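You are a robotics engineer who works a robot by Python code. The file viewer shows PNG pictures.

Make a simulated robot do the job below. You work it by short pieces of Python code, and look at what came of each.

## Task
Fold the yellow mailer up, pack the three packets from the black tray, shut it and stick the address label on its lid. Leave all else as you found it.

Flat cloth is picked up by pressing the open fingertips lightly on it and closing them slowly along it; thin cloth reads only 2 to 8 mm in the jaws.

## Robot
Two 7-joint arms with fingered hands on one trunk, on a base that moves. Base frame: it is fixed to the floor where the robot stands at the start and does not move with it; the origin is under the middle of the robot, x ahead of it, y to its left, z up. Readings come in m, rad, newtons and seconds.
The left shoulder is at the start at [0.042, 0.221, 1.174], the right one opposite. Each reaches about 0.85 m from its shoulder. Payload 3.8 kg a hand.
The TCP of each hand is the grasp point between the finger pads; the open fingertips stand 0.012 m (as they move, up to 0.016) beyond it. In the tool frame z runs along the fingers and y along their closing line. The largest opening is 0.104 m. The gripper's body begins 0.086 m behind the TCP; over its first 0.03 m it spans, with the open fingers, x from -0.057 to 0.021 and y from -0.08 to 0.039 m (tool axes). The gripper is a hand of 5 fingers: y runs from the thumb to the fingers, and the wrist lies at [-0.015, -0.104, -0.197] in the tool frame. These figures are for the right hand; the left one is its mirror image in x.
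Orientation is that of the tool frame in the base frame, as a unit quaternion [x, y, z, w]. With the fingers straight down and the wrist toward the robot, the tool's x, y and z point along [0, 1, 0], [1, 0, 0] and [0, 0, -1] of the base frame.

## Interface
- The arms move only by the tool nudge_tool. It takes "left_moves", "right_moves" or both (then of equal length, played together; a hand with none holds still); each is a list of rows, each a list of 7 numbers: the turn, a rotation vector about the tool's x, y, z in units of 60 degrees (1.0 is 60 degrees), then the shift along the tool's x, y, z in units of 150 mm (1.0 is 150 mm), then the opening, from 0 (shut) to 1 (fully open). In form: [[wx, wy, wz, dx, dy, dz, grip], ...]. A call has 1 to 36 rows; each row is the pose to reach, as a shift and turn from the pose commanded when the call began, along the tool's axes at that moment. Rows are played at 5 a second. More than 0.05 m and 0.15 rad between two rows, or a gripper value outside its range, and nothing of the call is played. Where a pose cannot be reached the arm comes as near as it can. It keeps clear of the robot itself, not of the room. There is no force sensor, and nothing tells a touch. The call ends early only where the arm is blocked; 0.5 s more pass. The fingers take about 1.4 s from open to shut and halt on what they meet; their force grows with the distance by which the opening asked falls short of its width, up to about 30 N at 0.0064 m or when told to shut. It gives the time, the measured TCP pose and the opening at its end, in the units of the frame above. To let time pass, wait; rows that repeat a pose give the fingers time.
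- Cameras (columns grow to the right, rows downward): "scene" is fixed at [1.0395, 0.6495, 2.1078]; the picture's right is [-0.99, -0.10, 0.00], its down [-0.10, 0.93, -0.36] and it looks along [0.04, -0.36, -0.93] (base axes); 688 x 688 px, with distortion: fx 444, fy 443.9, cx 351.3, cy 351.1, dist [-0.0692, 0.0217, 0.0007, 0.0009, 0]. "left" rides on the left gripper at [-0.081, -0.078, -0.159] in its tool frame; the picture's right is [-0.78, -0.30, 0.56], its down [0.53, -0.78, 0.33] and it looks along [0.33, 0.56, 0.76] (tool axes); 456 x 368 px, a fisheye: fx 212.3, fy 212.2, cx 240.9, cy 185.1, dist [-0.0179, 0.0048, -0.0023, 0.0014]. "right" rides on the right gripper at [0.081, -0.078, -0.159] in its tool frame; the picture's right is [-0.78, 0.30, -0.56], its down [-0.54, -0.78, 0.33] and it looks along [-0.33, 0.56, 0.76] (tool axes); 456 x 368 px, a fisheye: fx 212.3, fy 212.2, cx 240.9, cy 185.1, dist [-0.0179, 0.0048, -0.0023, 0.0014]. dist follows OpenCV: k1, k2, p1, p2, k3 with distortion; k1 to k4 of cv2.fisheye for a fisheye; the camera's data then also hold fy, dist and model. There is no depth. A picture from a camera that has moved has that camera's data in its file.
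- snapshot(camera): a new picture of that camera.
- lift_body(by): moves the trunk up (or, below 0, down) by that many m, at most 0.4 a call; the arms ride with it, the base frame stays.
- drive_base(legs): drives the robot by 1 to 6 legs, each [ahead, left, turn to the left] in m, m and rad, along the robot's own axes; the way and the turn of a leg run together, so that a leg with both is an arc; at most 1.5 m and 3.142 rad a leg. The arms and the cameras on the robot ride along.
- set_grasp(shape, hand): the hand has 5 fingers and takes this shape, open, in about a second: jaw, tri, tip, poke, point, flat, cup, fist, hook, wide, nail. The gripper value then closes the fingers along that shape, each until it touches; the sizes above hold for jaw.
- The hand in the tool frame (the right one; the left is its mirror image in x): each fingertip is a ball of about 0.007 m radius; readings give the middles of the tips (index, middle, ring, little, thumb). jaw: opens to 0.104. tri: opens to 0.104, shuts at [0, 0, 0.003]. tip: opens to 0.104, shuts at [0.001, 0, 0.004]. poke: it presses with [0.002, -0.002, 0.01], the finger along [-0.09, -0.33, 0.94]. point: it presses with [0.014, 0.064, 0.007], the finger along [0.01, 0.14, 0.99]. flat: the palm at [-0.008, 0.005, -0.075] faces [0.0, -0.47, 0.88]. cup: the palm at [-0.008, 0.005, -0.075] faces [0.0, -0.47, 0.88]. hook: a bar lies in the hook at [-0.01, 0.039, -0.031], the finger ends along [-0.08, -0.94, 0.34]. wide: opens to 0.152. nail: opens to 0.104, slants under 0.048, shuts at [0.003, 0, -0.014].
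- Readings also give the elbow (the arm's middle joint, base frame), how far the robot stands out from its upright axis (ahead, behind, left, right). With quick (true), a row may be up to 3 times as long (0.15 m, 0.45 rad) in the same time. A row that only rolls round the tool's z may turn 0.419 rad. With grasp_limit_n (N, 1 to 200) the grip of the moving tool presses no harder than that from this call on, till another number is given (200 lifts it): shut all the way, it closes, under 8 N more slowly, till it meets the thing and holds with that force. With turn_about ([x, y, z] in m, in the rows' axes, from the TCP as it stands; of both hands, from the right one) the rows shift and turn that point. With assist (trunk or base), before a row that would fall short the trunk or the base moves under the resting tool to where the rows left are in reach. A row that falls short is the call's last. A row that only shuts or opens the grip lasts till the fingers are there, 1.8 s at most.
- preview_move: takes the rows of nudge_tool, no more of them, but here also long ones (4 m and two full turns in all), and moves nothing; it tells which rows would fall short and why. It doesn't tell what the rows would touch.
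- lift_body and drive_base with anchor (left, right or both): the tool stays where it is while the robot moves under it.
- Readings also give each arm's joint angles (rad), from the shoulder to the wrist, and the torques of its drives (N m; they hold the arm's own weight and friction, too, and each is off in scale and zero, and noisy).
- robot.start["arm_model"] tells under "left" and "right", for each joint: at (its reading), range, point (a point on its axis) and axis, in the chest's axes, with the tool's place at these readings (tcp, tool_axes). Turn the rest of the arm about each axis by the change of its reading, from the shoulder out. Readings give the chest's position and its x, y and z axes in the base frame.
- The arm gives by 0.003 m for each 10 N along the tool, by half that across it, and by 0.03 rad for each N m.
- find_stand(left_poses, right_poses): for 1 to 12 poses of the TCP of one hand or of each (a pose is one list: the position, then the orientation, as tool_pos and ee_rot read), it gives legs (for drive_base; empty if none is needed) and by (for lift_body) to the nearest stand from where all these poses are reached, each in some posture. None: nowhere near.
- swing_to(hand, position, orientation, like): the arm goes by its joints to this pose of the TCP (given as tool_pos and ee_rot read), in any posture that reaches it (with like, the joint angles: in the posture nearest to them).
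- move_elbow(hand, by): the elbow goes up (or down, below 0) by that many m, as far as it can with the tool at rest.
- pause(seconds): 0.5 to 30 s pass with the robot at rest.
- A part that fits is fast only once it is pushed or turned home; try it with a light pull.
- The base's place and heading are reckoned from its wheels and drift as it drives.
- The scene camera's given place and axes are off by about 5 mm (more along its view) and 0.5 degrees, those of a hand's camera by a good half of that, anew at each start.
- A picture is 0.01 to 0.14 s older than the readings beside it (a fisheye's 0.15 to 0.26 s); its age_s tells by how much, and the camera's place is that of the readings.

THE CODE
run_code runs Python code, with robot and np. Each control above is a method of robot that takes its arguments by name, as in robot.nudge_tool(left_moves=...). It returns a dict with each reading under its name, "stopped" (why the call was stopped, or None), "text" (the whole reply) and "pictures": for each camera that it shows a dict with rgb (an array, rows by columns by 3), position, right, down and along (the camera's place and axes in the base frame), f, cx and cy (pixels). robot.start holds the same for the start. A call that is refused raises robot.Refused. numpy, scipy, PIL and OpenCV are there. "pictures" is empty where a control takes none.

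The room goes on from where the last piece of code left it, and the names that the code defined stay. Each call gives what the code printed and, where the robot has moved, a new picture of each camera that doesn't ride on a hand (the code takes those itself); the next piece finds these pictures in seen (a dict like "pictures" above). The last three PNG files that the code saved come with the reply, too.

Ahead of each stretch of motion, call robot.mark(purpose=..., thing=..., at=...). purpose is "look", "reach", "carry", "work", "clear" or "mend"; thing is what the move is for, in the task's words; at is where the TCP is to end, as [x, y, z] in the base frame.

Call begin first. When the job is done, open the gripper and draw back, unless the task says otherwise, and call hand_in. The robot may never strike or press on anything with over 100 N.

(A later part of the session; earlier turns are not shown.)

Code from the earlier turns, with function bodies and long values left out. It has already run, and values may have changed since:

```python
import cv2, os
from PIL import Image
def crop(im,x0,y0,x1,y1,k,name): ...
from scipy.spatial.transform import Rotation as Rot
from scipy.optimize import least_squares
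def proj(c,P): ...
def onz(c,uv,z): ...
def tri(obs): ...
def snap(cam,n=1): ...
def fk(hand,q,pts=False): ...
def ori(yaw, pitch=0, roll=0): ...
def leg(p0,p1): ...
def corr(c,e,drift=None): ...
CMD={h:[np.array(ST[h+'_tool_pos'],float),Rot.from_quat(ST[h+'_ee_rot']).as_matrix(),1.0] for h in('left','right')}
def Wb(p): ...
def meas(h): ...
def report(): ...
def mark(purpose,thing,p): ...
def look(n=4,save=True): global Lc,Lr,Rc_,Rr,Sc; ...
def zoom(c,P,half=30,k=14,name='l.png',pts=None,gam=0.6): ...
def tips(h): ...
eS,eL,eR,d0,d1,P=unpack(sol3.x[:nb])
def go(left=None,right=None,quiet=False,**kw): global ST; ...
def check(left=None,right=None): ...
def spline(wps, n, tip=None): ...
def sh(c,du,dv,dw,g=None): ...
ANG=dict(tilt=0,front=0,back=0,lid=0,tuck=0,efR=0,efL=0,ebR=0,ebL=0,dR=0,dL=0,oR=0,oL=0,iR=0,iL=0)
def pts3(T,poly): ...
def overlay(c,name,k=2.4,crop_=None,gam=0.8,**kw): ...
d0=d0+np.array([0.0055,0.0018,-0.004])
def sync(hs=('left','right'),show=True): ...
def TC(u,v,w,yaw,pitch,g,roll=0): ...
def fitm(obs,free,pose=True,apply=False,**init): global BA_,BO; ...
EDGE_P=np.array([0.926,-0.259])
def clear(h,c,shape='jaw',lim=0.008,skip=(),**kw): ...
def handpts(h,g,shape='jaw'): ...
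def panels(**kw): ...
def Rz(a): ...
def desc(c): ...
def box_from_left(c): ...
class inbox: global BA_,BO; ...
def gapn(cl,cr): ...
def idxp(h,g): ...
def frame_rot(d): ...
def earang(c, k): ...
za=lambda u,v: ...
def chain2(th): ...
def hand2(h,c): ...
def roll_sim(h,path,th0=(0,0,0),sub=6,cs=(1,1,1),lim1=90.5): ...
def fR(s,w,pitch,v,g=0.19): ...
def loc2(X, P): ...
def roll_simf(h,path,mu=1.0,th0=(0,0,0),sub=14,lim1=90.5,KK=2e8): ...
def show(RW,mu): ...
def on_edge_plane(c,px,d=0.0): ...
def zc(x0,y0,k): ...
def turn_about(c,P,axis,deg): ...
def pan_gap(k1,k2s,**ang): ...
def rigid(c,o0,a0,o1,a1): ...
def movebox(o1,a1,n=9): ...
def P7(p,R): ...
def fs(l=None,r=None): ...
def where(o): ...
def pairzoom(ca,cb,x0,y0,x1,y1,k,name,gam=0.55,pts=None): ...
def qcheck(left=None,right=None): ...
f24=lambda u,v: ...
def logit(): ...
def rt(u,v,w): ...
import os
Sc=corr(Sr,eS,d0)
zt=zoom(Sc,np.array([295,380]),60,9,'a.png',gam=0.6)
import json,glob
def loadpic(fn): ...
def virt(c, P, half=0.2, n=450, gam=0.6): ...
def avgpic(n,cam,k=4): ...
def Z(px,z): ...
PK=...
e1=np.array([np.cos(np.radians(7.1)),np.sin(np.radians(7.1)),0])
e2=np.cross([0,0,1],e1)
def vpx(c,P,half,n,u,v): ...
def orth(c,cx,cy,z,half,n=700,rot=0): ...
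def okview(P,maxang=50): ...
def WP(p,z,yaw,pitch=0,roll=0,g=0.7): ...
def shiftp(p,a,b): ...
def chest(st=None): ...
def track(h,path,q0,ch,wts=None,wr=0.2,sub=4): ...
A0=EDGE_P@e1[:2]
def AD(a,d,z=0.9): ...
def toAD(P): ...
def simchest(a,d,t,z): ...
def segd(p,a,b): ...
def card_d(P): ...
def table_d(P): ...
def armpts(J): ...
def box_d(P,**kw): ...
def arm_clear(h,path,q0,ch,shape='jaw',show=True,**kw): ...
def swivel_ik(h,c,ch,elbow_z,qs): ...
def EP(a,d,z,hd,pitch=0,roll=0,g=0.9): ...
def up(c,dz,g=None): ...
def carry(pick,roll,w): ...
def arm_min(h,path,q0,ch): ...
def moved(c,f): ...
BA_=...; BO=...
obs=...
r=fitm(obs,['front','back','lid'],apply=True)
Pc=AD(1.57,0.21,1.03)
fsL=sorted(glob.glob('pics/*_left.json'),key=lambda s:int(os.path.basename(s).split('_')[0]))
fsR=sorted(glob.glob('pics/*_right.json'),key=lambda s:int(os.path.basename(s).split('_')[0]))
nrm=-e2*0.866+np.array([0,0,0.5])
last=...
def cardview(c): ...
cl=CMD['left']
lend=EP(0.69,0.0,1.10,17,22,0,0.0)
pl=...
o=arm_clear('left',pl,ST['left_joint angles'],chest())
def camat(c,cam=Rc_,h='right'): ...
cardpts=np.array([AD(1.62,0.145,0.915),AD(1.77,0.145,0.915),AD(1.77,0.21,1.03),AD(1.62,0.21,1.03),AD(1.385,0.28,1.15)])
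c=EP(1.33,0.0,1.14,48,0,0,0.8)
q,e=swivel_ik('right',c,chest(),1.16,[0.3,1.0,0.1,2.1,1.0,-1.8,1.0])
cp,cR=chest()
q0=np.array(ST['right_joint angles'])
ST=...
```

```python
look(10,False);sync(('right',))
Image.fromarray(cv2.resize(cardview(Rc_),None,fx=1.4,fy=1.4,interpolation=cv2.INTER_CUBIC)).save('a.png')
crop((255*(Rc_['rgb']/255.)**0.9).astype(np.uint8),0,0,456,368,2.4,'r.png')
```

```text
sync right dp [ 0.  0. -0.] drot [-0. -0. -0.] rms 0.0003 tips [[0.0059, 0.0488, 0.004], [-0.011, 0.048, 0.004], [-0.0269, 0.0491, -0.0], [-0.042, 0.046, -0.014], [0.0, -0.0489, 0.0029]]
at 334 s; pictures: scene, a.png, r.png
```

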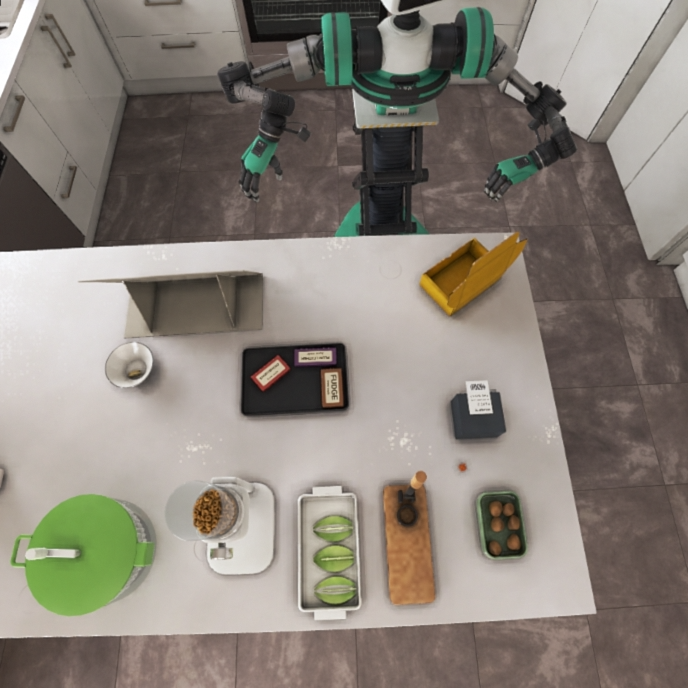

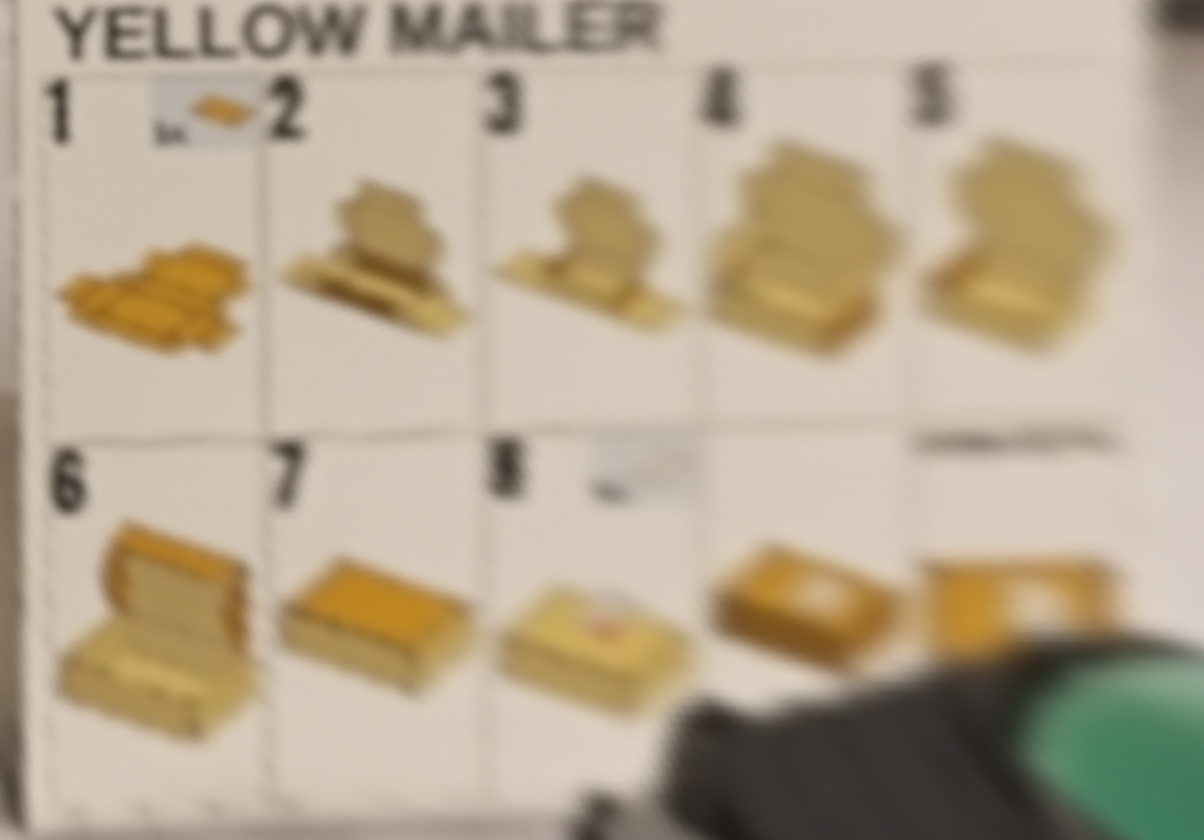

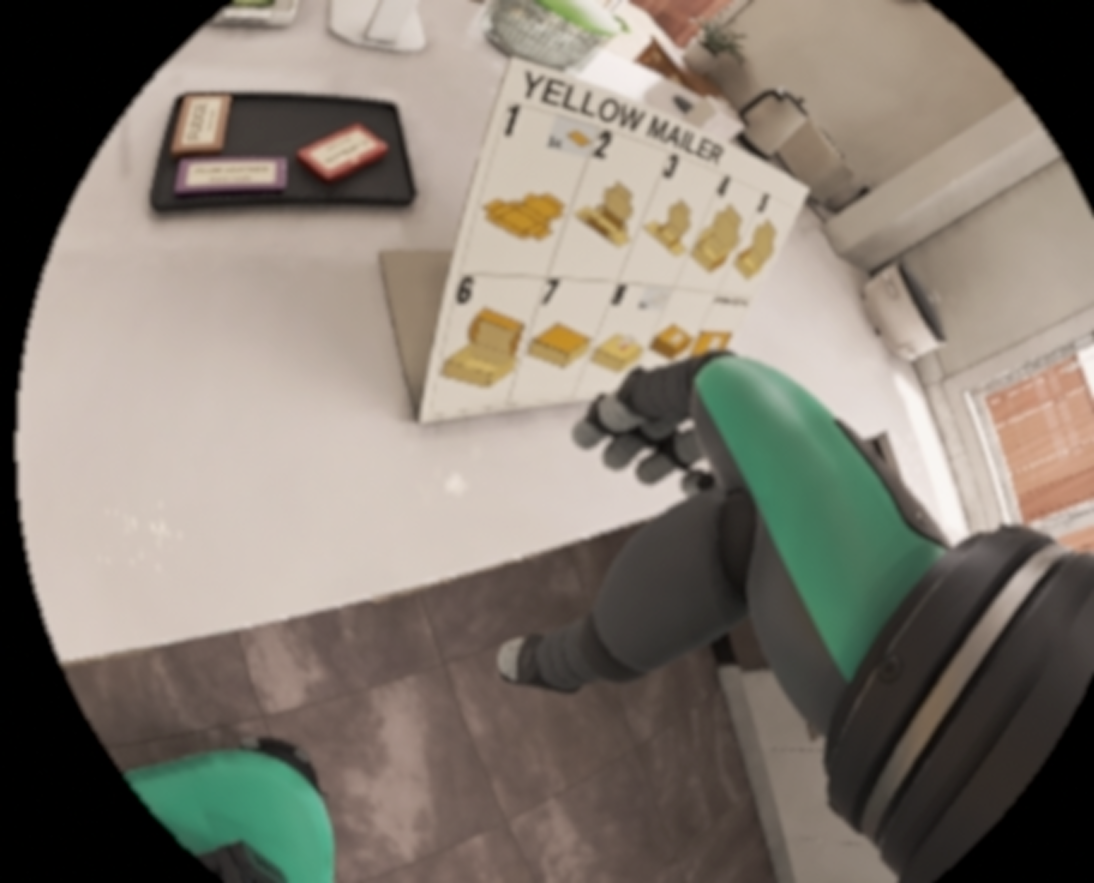

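```python
Rcard=Rc_
p0=ST['robot x, y, heading'];tg=AD(0.925,-0.307);p1=[tg[0],tg[1],np.radians(132.1)]
lg=leg(p0,p1);print(lg)
def ride(P,p0,p1):
    R=Rot.from_euler('z',p1[2]-p0[2]).as_matrix();return np.r_[p1[:2],0]+R@(np.array(P)-np.r_[p0[:2],0])
print(toAD(ride(CMD['left'][0],p0,p1)),toAD(ride(CMD['right'][0],p0,p1)))
mark('reach','packets',ride(CMD['right'][0],p0,p1)-[0,0,0.105])
ST=robot.drive_base(legs=[lg]);print(ST['stopped'],ST['t'],ST['robot x, y, heading'],p1)
if not ST['stopped']:
    ST=robot.lift_body(by=-0.105);print(ST['stopped'],ST['t'],ST['chest position'],ST['chest axes'],ST['trunk travel left (down, up)'])
for h in('left','right'):
    p_,R_=meas(h);CMD[h]=[p_,R_,CMD[h][2]]
sync();report();print(toAD(ST['right_elbow']),toAD(ST['left_elbow']),toAD(CMD['right'][0]),toAD(CMD['left'][0]))
look(8)
```

```text
[0.12989460483317, -0.04957957444435245, 0.5675799418845093]
[ 0.4925 -0.0561  1.1   ] [1.0321 0.288  1.14  ]
None 335.7 [1.006, -0.5627, 2.293] [np.float64(1.001766805373264), np.float64(-0.5589350314191954), np.float64(2.3055799418845093)]
None 337.5 [0.9949, -0.551, 1.1434] [[-0.6525, 0.7427, -0.1505], [-0.7513, -0.66, 0.0], [-0.0993, 0.113, 0.9886]] [-0.217, 0.239]
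sync left dp [ 0.0002  0.0007 -0.0018] drot [-0.001  -0.0036 -0.0007] rms 0.0003 tips [[-0.0061, 0.0041, 0.004], [0.0109, 0.0021, 0.0029], [0.0269, 0.004, 0.0009], [0.0429, 0.0061, -0.012], [0.0011, -0.0029, 0.0019]]
sync right dp [-0.0003  0.0011 -0.0006] drot [ 0.0038  0.0016 -0.0017] rms 0.0003 tips [[0.006, 0.0489, 0.004], [-0.0109, 0.048, 0.0041], [-0.0269, 0.049, 0.0001], [-0.042, 0.0459, -0.0139], [0.0, -0.0489, 0.0029]]
left box [-0.3508 -0.0418  0.0965] err [-0.0006 -0.0004  0.0018] rot [0.0033 0.0018 0.0007] w 0.0001 q [0.517, 0.885, 0.0, 1.923, 1.834, -1.449, -0.789] tq [9.46, 7.41, 5.72, 3.19, 0.64, 0.73, 0.01]
right box [ 0.2882 -0.0817  0.1356] err [-0.0005 -0.0011  0.0006] rot [ 0.0015 -0.0038 -0.0017] w 0.0828 q [0.389, 1.206, 0.237, 2.194, 0.848, -1.937, 1.054] tq [8.44, 8.8, 6.02, 1.08, -0.62, 0.51, -0.04]
[1.2776 0.0532 1.0497] [ 0.4723 -0.4393  0.9756] [1.039  0.2855 1.035 ] [ 0.4955 -0.0525  0.9947]
at 338 s; pictures: scene, l.png, r.png, a.png
```

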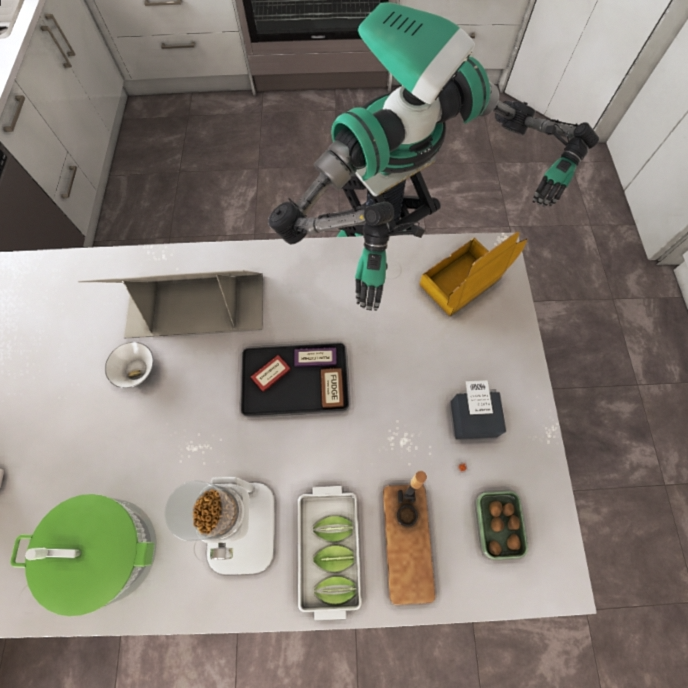

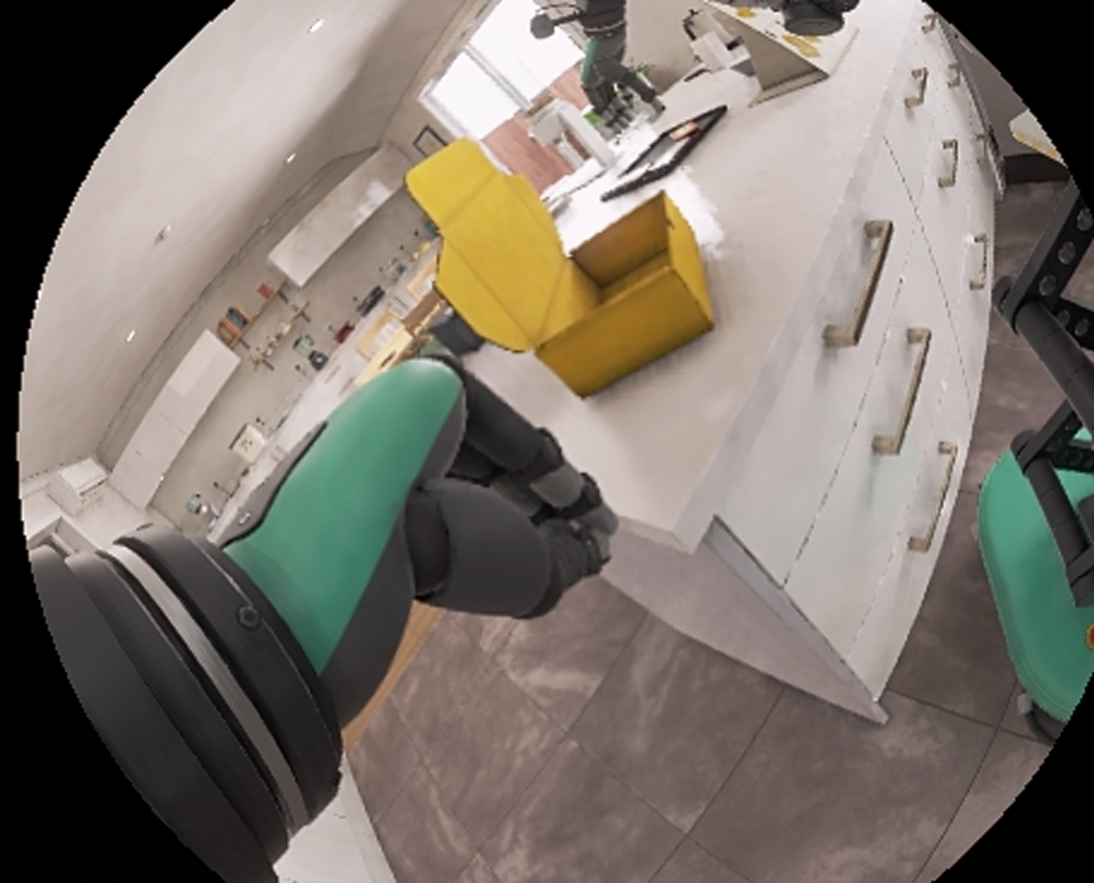

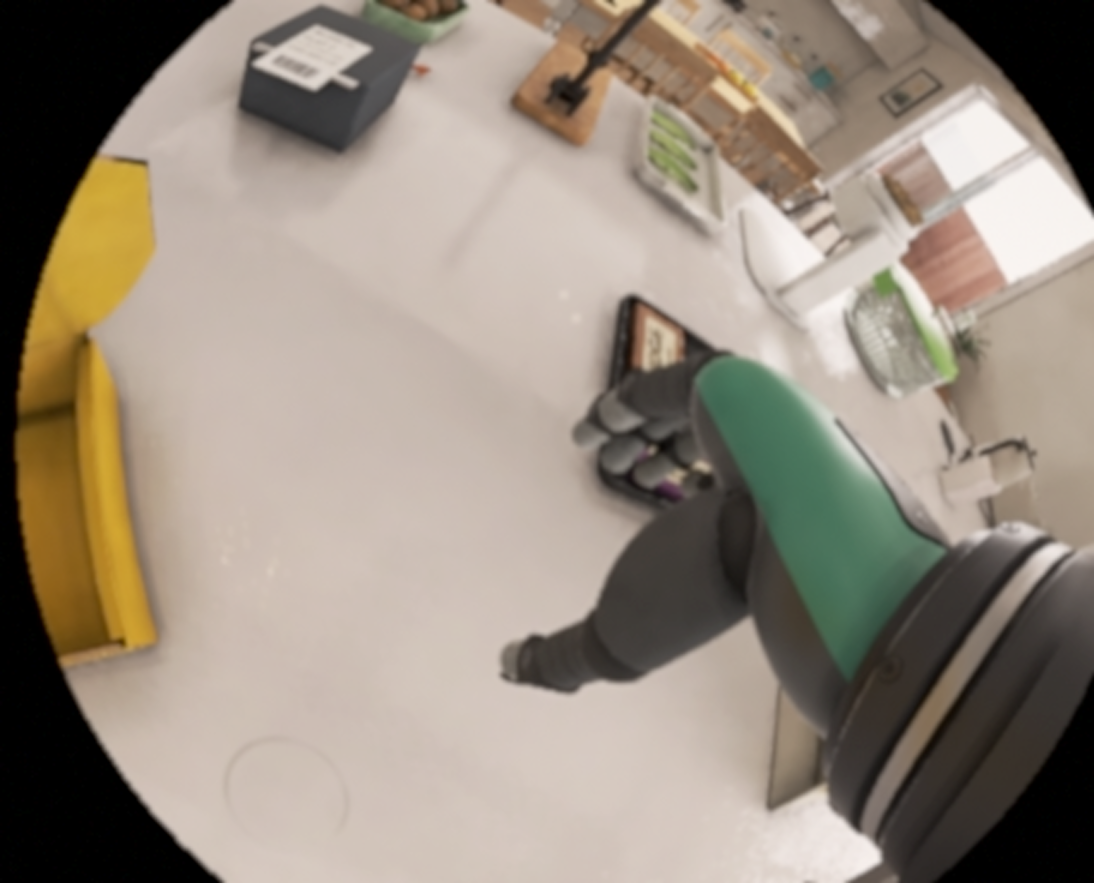

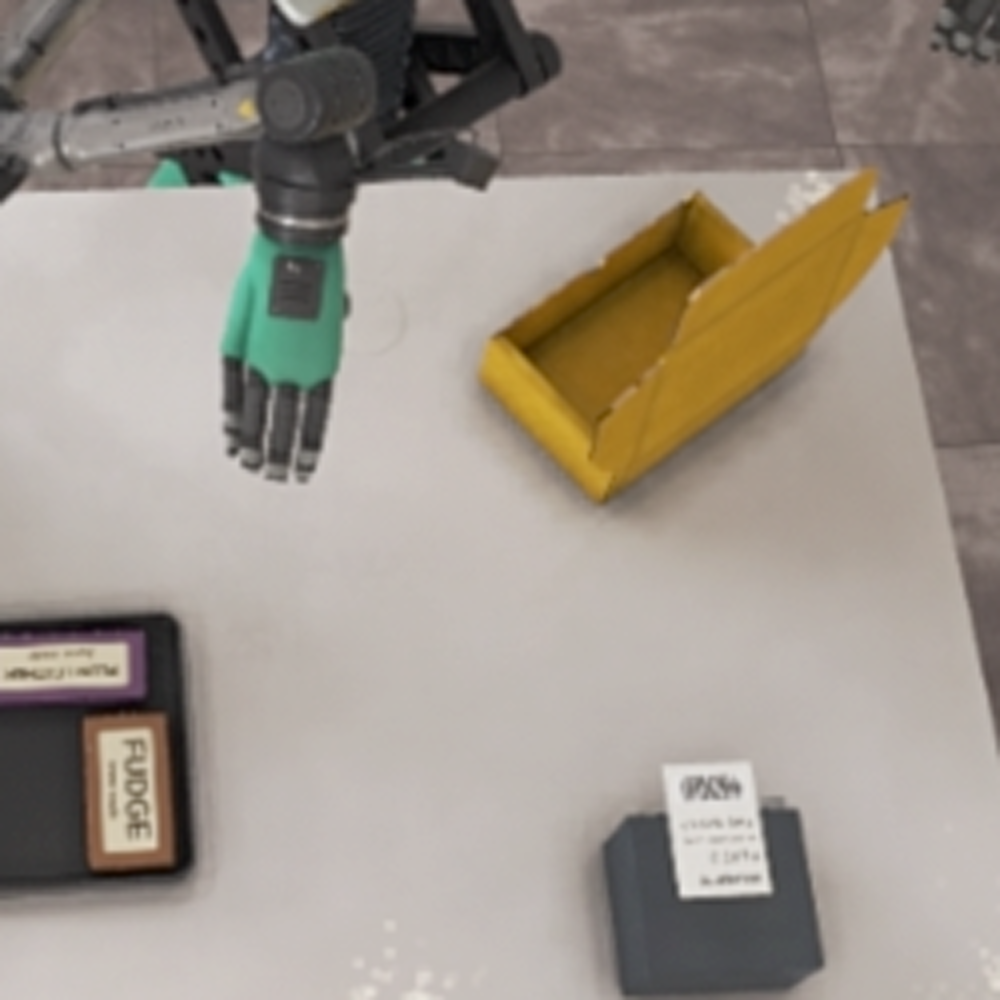

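```python
zr=zoom(Rc_,np.array([135,35]),38,12,'r.png',gam=0.8)
zl=zoom(Lc,np.array([245,120]),80,6,'l.png',gam=0.7)
Sr=snap('scene',12);Sc=corr(Sr,eS,d0)
zs=zoom(Sc,np.array([478,408]),36,12,'a.png',gam=0.8)
```

```text
r.png origin 97 0 k 12
l.png origin 165 40 k 6
a.png origin 442 372 k 12
at 338 s; pictures: r.png, l.png, a.png
```

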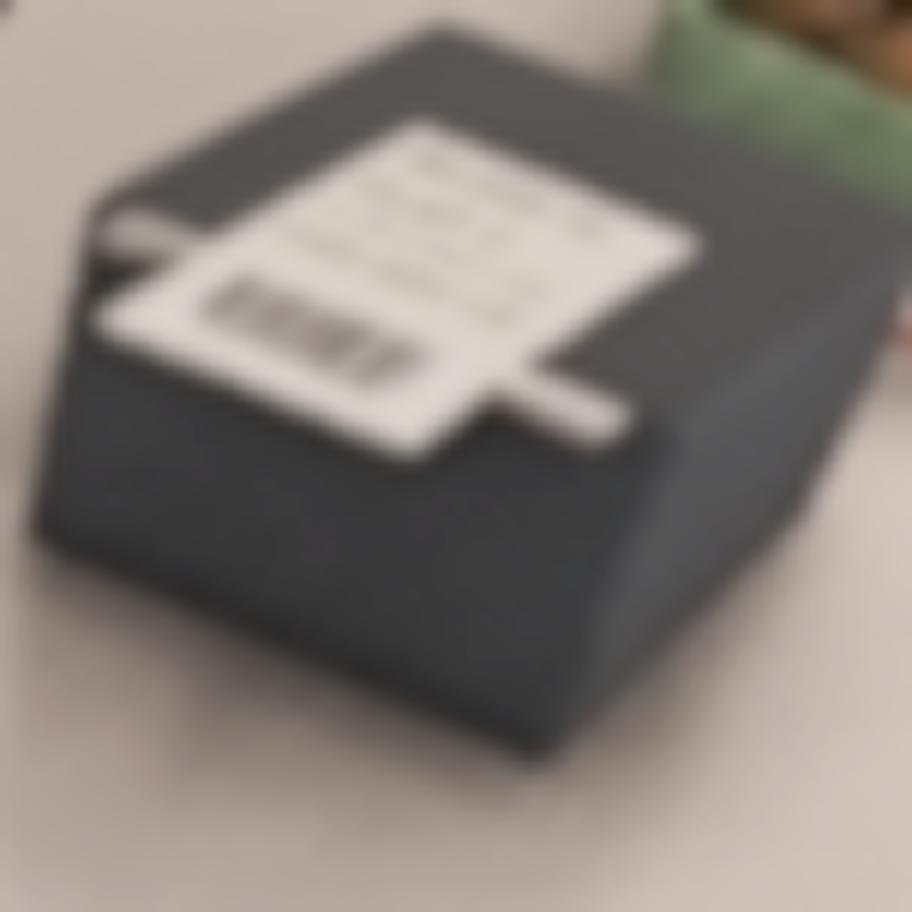

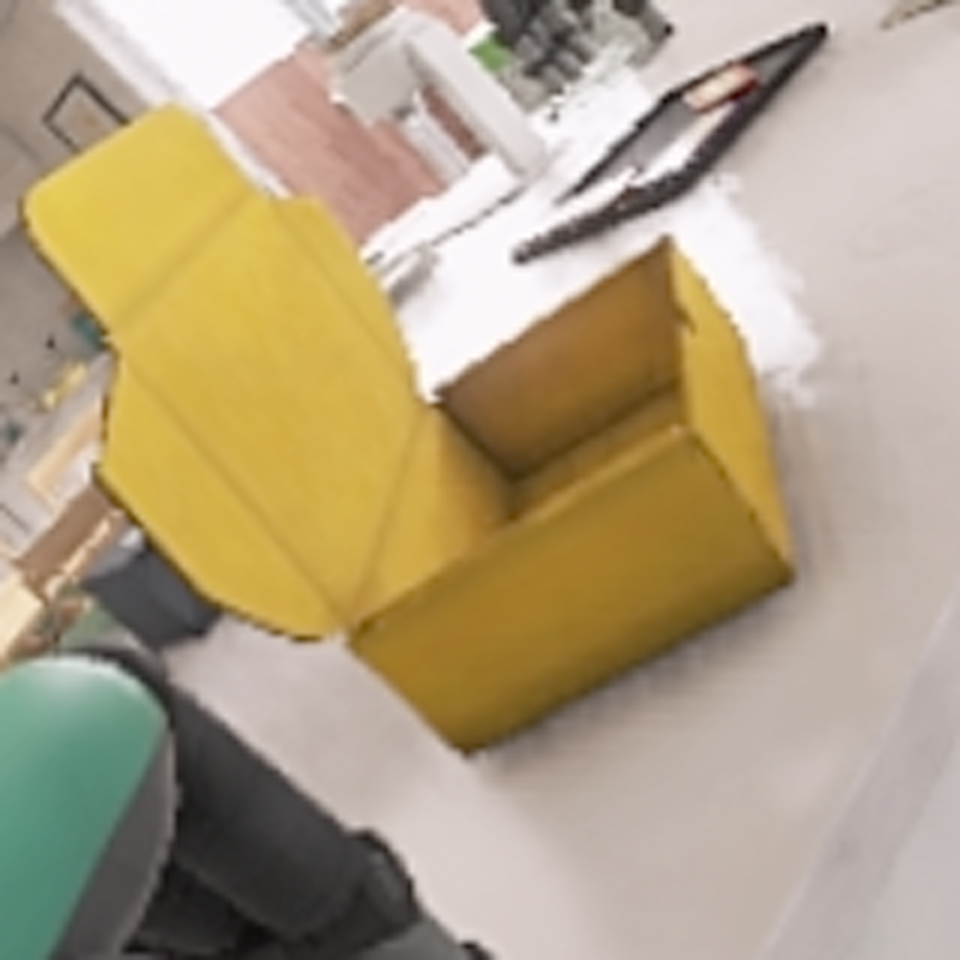

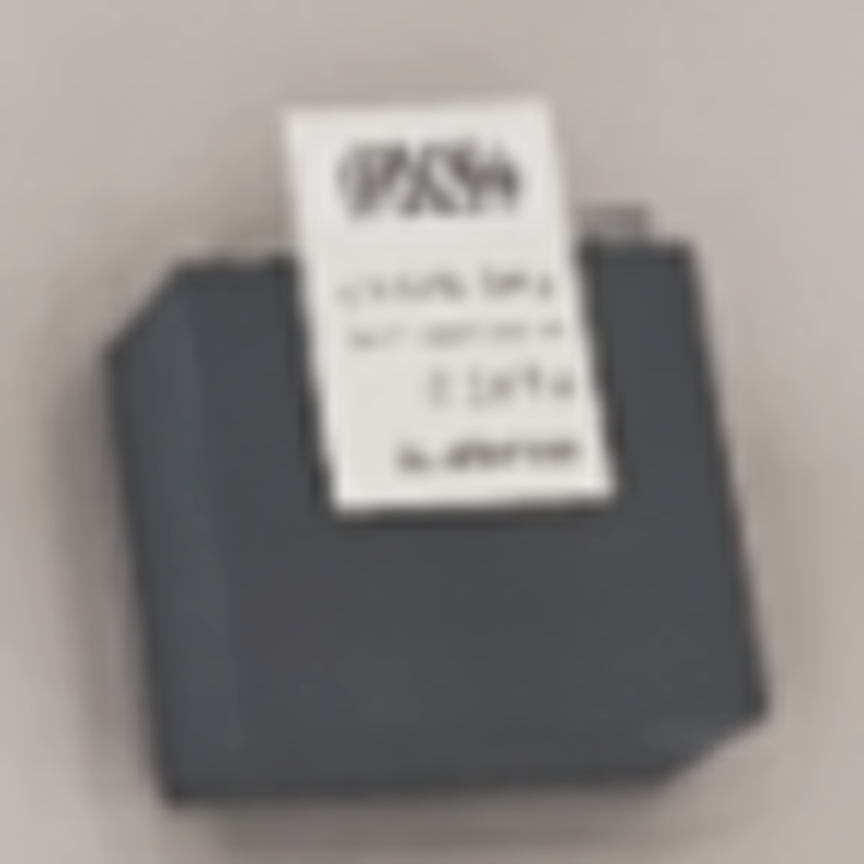

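```python
f4=lambda u,v: np.array([300+(u+.5)/4-.5,190+(v+.5)/4-.5])
pairs=[(zs(283,107),Rc_,zr(410,463),'L'),(zs(550,98),Rc_,zr(90,322),'L'),(zs(618,498),Rc_,zr(422,118),'L'),(zs(335,515),Rc_,zr(705,243),'L'),(zs(105,345),Rc_,zr(545,770),0.9),
       (f4(872,170),Lc,f24(672,533),0.9),(zt(985,783),Rc_,f24(636,301),0.917)]
bobs=[(Lc,'base',(-.108,-.0695),zl(795,578)),(Lc,'base',(-.108,.0685),zl(468,755)),(Lc,'front',(.1055,-.133),zl(668,236)),(Lc,'base',(.101,.067),zl(512,478)),(Lc,'front',(-.1055,-.133),zl(690,428)),(Lc,'lid',(-.098,.265),zl(115,345)),(Lc,'lid',(.098,.265),zl(268,195)),(Lc,'lid',(-.098,.131),zl(347,625)),(Lc,'lid',(.098,.131),zl(425,402)),
      (Rc_,'base',(.108,-.0695),f24(157,641)),('S','base',(.108,.0685),f4(603,504)),('S','base',(.108,-.0695),f4(478,377)),('S','front',(-.1055,-.133),f4(698,193)),('S','front',(.1055,-.133),f4(496,335)),('S','base',(-.108,.0685),f4(805,350))]
def f(x):
    S_=corr(Sr,eS,x[:3]);r=[]
    for sp,c,hp,z in pairs:
        P=np.ravel(onz(S_,sp,x[3] if z=='L' else z));r.append(proj(c,P)[0]-hp)
    PN=panels(front=x[7],back=x[8],lid=x[9]);D=Rot.from_euler('z',x[6],degrees=True).as_matrix();o=np.array([x[4],x[5],0.9])
    for c,k,uv,px in bobs: r.append(proj(S_ if isinstance(c,str) else c,o+D@pts3(PN[k][0],[uv])[0])[0]-px)
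    return np.ravel(r)
s=least_squares(f,np.r_[d0,0.97,BO[:2],BA_,89,85,12],loss='soft_l1');x=s.x;print(x,np.round(np.linalg.norm(s.fun.reshape(-1,2),axis=1),1))
d0_old=d0.copy();d0=x[:3].copy();BO=np.array([x[4],x[5],0.9]);BA_=x[6];ANG.update(front=x[7],back=x[8],lid=x[9]);Sc=corr(Sr,eS,d0);ZL=x[3]
def drift(P,d): o=np.array([0.9,0,0]);return Rot.from_rotvec([0,0,d[2]]).as_matrix()@(P-o)+o+np.r_[d[:2],0]
def undrift(P,d): o=np.array([0.9,0,0]);return Rot.from_rotvec([0,0,-d[2]]).as_matrix()@(P-o-np.r_[d[:2],0])+o
EDGE_P=drift(undrift(np.r_[EDGE_P,0.9],d0_old),d0)[:2];dth=d0[2]-d0_old[2];Rz_=Rot.from_rotvec([0,0,dth]).as_matrix()
e1=Rz_@e1;e2=Rz_@e2;EDGE_N=e2[:2].copy();EA=np.degrees(np.arctan2(e1[1],e1[0]))
def toAD(P): P=np.array(P);return np.stack([A0+(P[...,:2]-EDGE_P)@e1[:2],(P[...,:2]-EDGE_P)@e2[:2],P[...,2]],-1)
def EP(a,d,z,hd,pitch=0,roll=0,g=0.9): return [AD(a,d,z),ori(hd+EA,pitch,roll),g]
LAB=np.array([np.ravel(onz(Sc,p_[0],ZL)) for p_ in pairs[:4]]);print('label',np.round(toAD(LAB),4).tolist(),EA,toAD(BO),BA_-EA,d0-d0_old)
for k,v in PK.items(): print(k,np.round(toAD(np.array([Z(p_,0.917) for p_ in v]))[:,:2],4).tolist())
print(toAD(np.r_[ST['robot x, y, heading'][:2],0]))
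```

```text
[ 0.0115  0.0023 -0.0161  0.9788  0.7782 -0.0875 42.2248 90.0192 84.3103 12.2764] [1.  1.1 1.7 1.1 2.9 1.5 1.1 1.4 1.3 1.  2.6 1.1 0.5 1.  2.5 1.4 1.  1.3 0.5 0.2 0.4 2.2]
label [[0.8095, 0.5359, 0.9788], [0.7488, 0.5361, 0.9788], [0.7472, 0.628, 0.9788], [0.8101, 0.6291, 0.9788]] 6.951526976944797 [0.7607 0.1867 0.9   ] 35.27322320068303 [ 0.0007  0.0016 -0.0026]
red [[1.3245, 0.4167], [1.2869, 0.4597], [1.3636, 0.5273], [1.4025, 0.4826]]
plum [[1.2786, 0.4011], [1.1547, 0.3998], [1.1545, 0.4531], [1.2768, 0.4543]]
fudge [[1.2027, 0.4644], [1.1392, 0.4638], [1.1375, 0.5794], [1.1995, 0.5803]]
[ 0.9291 -0.3126  0.    ]
at 338 s; pictures: none, as the robot has not moved
```

```python
CH=chest();q0=ST['right_joint angles']
red=EP(1.3395,0.4775,0.911,41.4,0,-6,0.85);plum=EP(1.2165,0.422,0.911,180.5,0,-14,0.9);fud=EP(1.163,0.522,0.911,90.7,0,-6,0.85)
def hdof(c): return (np.degrees(np.arctan2(-c[1][0,0],c[1][1,0]))-EA)%360
HB=BA_-EA+180
def carry(pick,roll,w,g=0.0,v=-0.012):
    hd=hdof(pick);a,d,_=toAD(pick[0]);pl=TC(0,v,w,180,0,g,roll);k=lambda f:hd+(HB-hd)*f
    mid=[EP(1.235,0.40,0.985,k(0.25),0,roll,g)] if a>1.3 else []
    return [[pick[0],pick[1],g],up(pick,0.035,g)]+mid+[EP(1.07 if a>1.3 else 1.08,0.315 if a>1.3 else 0.345,1.0,k(0.55 if a>1.3 else 0.42),0,roll,g),TC(0.15,-0.035,0.102,180-(HB-hd)*0.12,0,g,roll),TC(0.025,v-0.004,0.094,180,0,g,roll),up(pl,0.025),pl]
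def sim_all(q0):
    p=spline([CMD['right'],EP(1.22,0.40,0.995,58,0,-4,0.85),up(red,0.045),red],None);o=arm_clear('right',p,q0,CH,'wide');print(len(p),qcheck(right=p))
    for pk,roll,w,nx in [(red,-6,0.009,plum),(plum,-14,0.022,fud),(fud,-6,0.035,None)]:
        p=spline(carry(pk,roll,w,0.8),None);print('carry',len(p));o=arm_clear('right',p,o[-1][0],CH,'wide')
        if nx:
            back=carry(nx,roll,w,0.85)[::-1];p=spline(back,None);print('back',len(p));o=arm_clear('right',p,o[-1][0],CH,'wide')
sim_all(q0)
```

```text
{'arm-table': '73 elbow@2', 'arm-card': '79 fore@8', 'hand-card': '111 palm@7', 'arm-box': '213 wrist@0', 'hand-box': '150 cam@0'} Jmargin 0.08 J6@0 err 0.0000 elbow end [1.25 0.09 1.06] q [ 0.81  1.18 -0.19  0.91  0.45 -1.41  0.86]
11 (True, '')
carry 28
{'arm-table': '26 elbow@27', 'arm-card': '67 fore@2', 'hand-card': '98 cuff@4', 'arm-box': '12 wrist@26', 'hand-box': '21 thumb@25'} Jmargin 0.36 J6@24 err 0.0000 elbow end [1.14 0.11 0.99] q [ 0.91  0.75 -0.59  1.78  1.51 -1.5  -0.91]
back 16
{'arm-table': '33 elbow@0', 'arm-card': '24 fore@15', 'hand-card': '46 cam@14', 'arm-box': '11 wrist@0', 'hand-box': '17 thumb@1'} Jmargin 0.30 J6@10 err 0.0000 elbow end [1.28 0.06 1.08] q [ 0.56  1.31 -0.05  0.89  1.81 -1.51 -1.69]
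carry 16
{'arm-table': '38 elbow@15', 'arm-card': '24 fore@0', 'hand-card': '46 cam@0', 'arm-box': '38 wrist@14', 'hand-box': '22 thumb@13'} Jmargin 0.39 J6@1 err 0.0000 elbow end [1.16 0.1  1.  ] q [ 0.9   0.85 -0.61  1.9   1.5  -1.37 -0.92]
back 22
{'arm-table': '45 elbow@0', 'arm-card': '108 elbow@4', 'hand-card': '171 cuff@15', 'arm-box': '38 wrist@0', 'hand-box': '20 middle@0'} Jmargin 0.33 J2@20 err 0.0000 elbow end [1.18 0.11 1.24] q [-0.69  2.24 -0.02  1.05  2.19 -0.49  0.34]
carry 21
{'arm-table': '41 elbow@20', 'arm-card': '108 elbow@14', 'hand-card': '161 cuff@5', 'arm-box': '11 wrist@19', 'hand-box': '23 middle@20'} Jmargin 0.32 J2@0 err 0.0000 elbow end [1.14 0.11 1.01] q [ 0.98  0.77 -0.62  1.78  1.56 -1.52 -0.87]
at 338 s; pictures: scene
```

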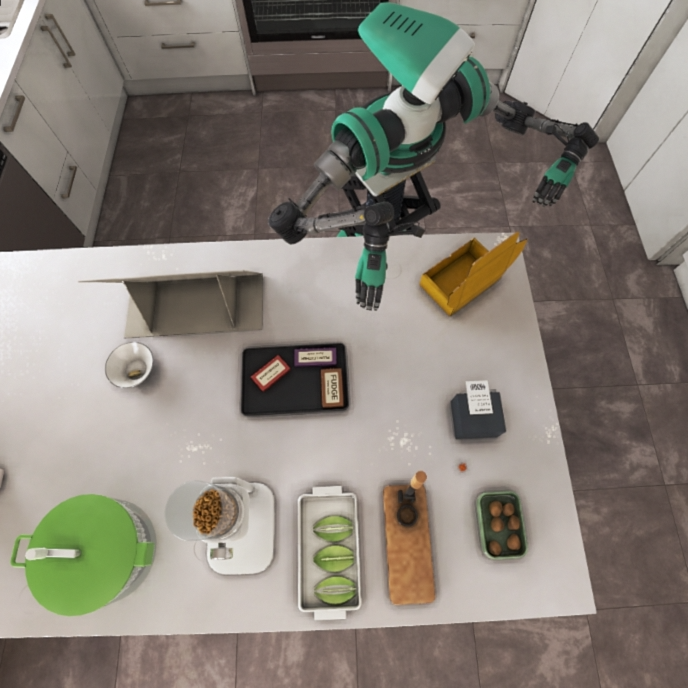

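```python
pre=up(red,0.04)
mark('reach','red packet',pre[0])
ST=robot.set_grasp(shape='wide',hand='right');print(ST['stopped'],ST['right_fingertips'],ST['right_gripper_width']);CMD['right'][2]=1.0
p=spline([CMD['right'],EP(1.22,0.40,0.995,58,0,-4,0.9),pre],None)
if check(right=p):
    go(right=p);print(toAD(ST['right_elbow']),ST['right_fingertips'],np.round(toAD(tips('right')),4).tolist());look(8)
```

```text
None [[0.0064, 0.0816, -0.0141], [-0.0112, 0.0826, -0.0123], [-0.0289, 0.0826, -0.0147], [-0.045, 0.0734, -0.0327], [-0.0013, -0.0829, -0.0129]] 0.1506
t 341.1
left box [-0.3556 -0.0443  0.0959] err [ 0.0006 -0.0001  0.0012] rot [0.0033 0.0018 0.0007] w 0.0001 q [0.517, 0.885, 0.0, 1.923, 1.834, -1.449, -0.789] tq [9.72, 7.17, 6.17, 3.38, 0.81, 0.69, -0.02]
right box [ 0.6386 -0.0963  0.0515] err [-0.0019  0.0005  0.0005] rot [ 0.0012  0.0015 -0.0003] w 0.1303 q [0.923, 1.218, -0.25, 0.923, 0.466, -1.48, 0.824] tq [9.67, 10.99, 4.38, 4.07, -0.6, 0.54, 0.01]
[1.2501 0.089  1.0821] [[0.0058, 0.0681, -0.004], [-0.0112, 0.0713, -0.0038], [-0.0265, 0.0732, -0.0082], [-0.0434, 0.0693, -0.0281], [-0.0006, -0.0655, -0.0035]] [[1.3847, 0.5265, 0.9548], [1.3983, 0.5159, 0.9563], [1.4095, 0.5061, 0.9623], [1.4163, 0.4924, 0.9838], [1.2887, 0.4333, 0.9551]]
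at 341 s; pictures: scene, l.png, r.png, a.png
```

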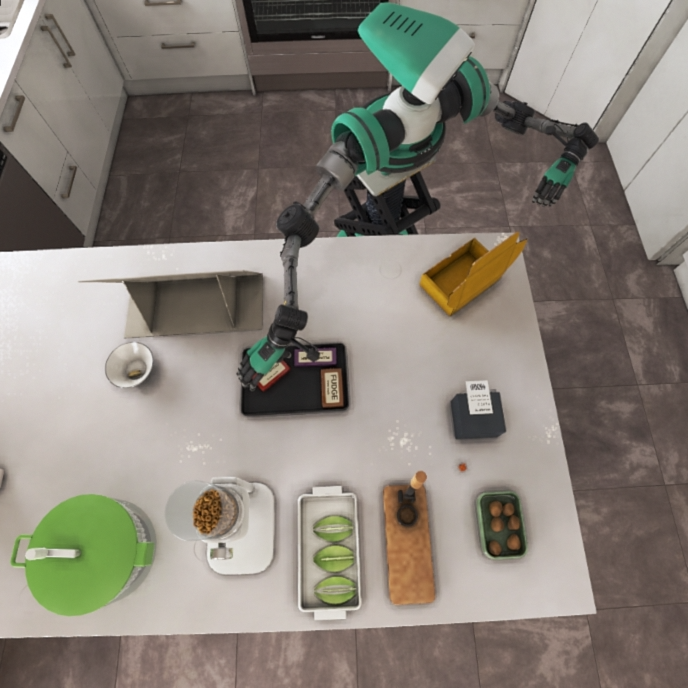

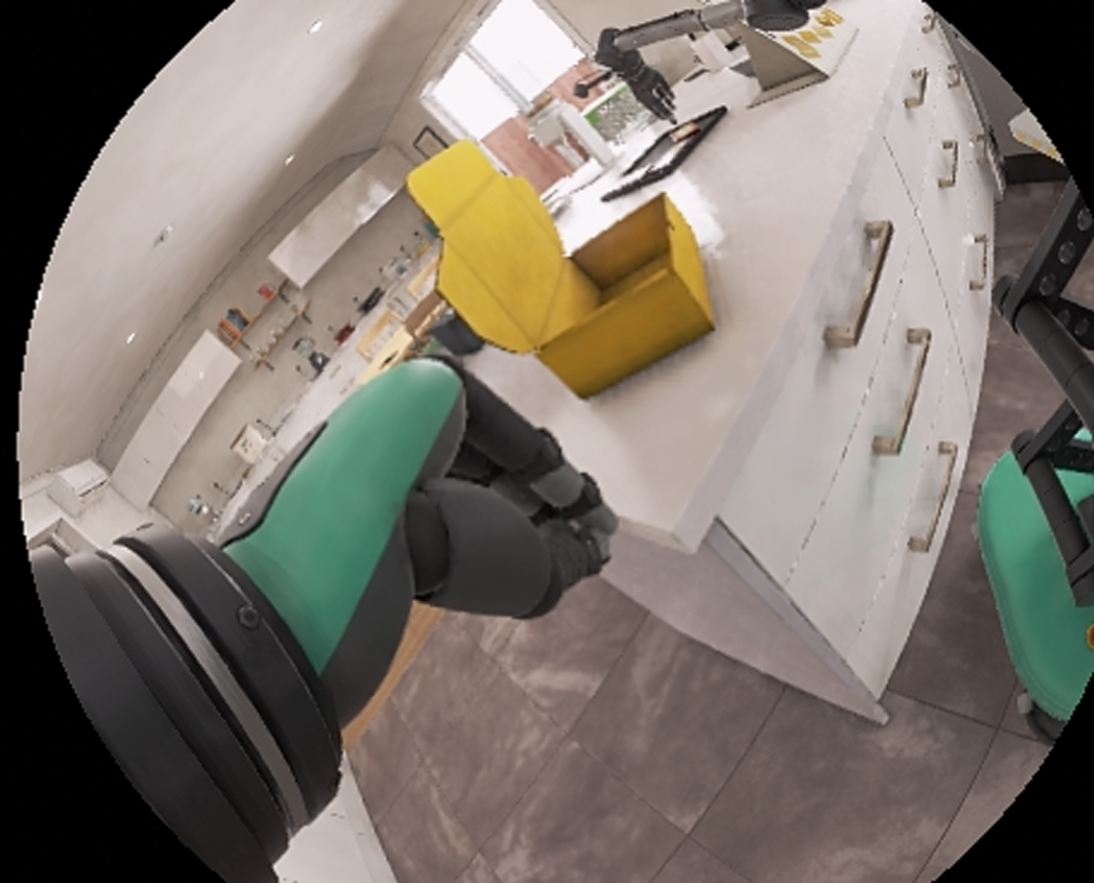

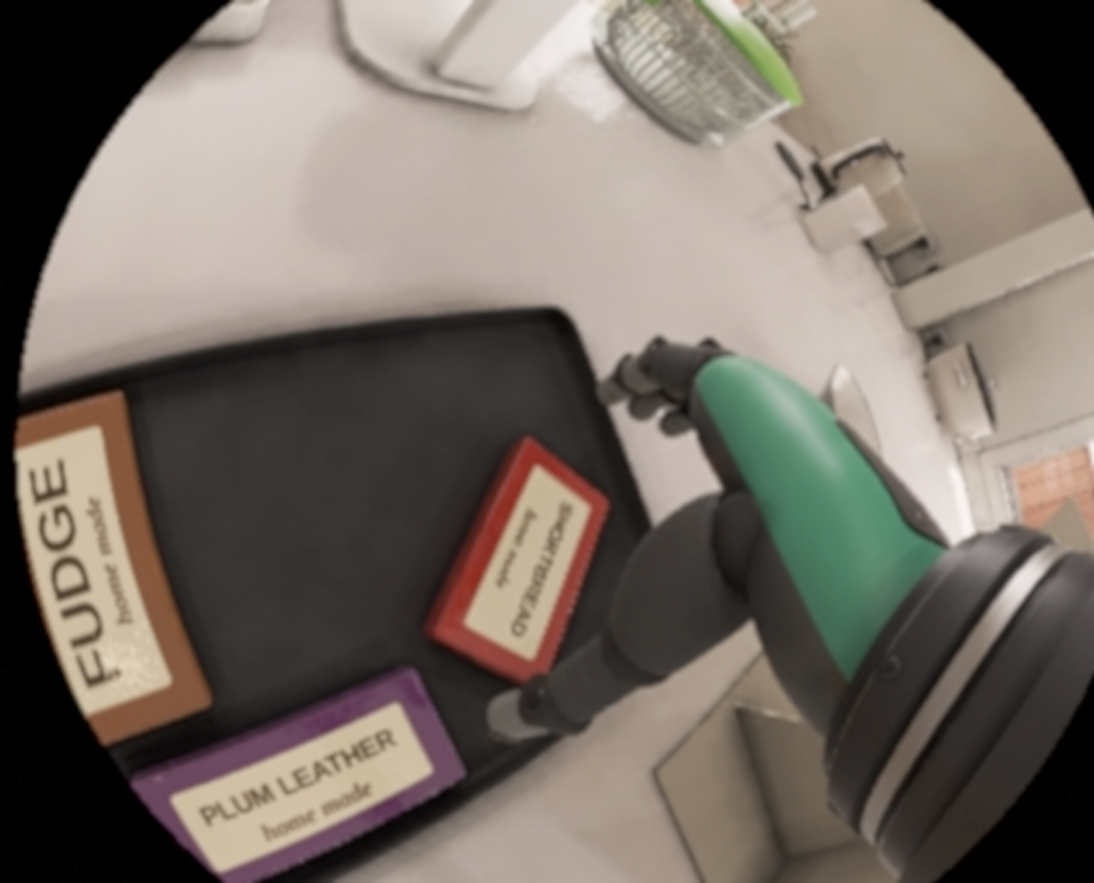

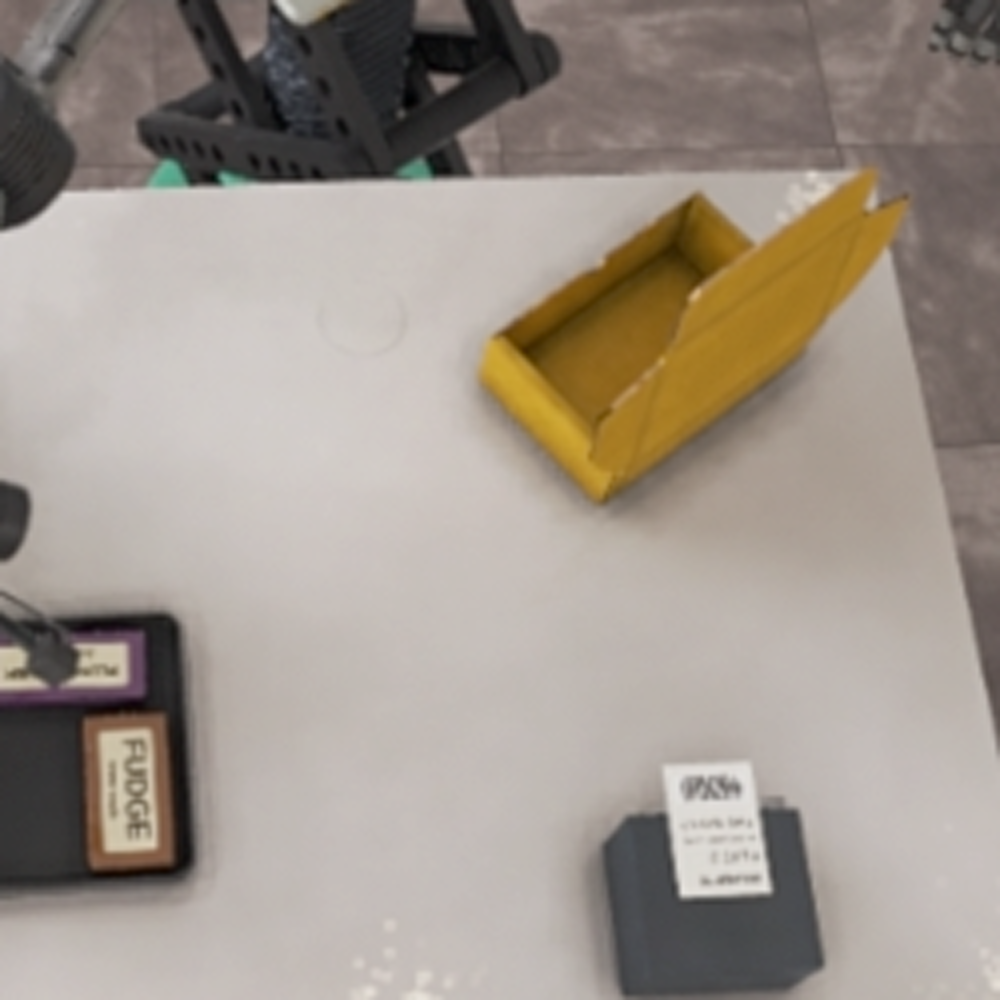

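```python
Rred=Rc_
def plan(c,z,a0=1.11,a1=1.45,d0_=0.37,d1=0.61,k=3.5,gam=0.45):
    A_,D_=np.meshgrid(np.arange(a0,a1,0.001/k),np.arange(d1,d0_,-0.001/k))
    Q=np.concatenate([EDGE_P+(A_-A0)[...,None]*e1[:2]+D_[...,None]*e2[:2],np.full(A_.shape+(1,),z)],-1)
    uv=proj(c,Q.reshape(-1,3)).reshape(*A_.shape,2).astype(np.float32);im=cv2.remap(c['rgb'],uv[...,0],uv[...,1],cv2.INTER_CUBIC);im=(255*(im/255.)**gam).astype(np.uint8)
    return im,(lambda u,v:np.array([a0+u*0.001/k,d1-v*0.001/k]))
for nm,sp,hp in[('red',(503,432),(438,631)),('red',(255,645),(529,437)),('red',(137,513),(610,503)),('plum',(535,415),(412,668)),('plum',(531,260),(466,776)),('fudge',(768,437),(211,706)),('fudge',(783,793),(122,392))]:
    q=tri([(Sc,zt(*sp)),(Rc_,f24(*hp))]);print(nm,np.round(toAD(q[0]),4),np.round(q[1],1),np.round(toAD(np.ravel(onz(Rc_,f24(*hp),0.917))),4))
im,pf=plan(Rc_,0.917)
for t in tips('right'):
    a,d,_=toAD(t);cv2.circle(im,(int((a-1.11)*3500),int((0.61-d)*3500)),int(7*3.5),(255,0,0),1)
Image.fromarray(im).save('a.png')
zr=zoom(Rc_,np.array([215,225]),55,8,'r.png',gam=0.45)
```

```text
red [1.2864 0.4616 0.9252] [0.4 1.3] [1.2903 0.4589 0.917 ]
red [1.3659 0.524  0.9134] [0.9 2.3] [1.3651 0.5217 0.917 ]
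red [1.4042 0.4795 0.9119] [0.5 1.1] [1.3999 0.4788 0.917 ]
plum [1.2797 0.4464 0.8978] [0.4 1.2] [1.2744 0.4502 0.917 ]
plum [1.2794 0.3948 0.9046] [0.5 1.3] [1.2749 0.3999 0.917 ]
fudge [1.2012 0.4673 0.9278] [0.4 1.5] [1.1991 0.4646 0.917 ]
fudge [1.1983 0.5779 0.9091] [0.6 1.8] [1.1975 0.5741 0.917 ]
r.png origin 160 170 k 8
at 341 s; pictures: a.png, r.png
```

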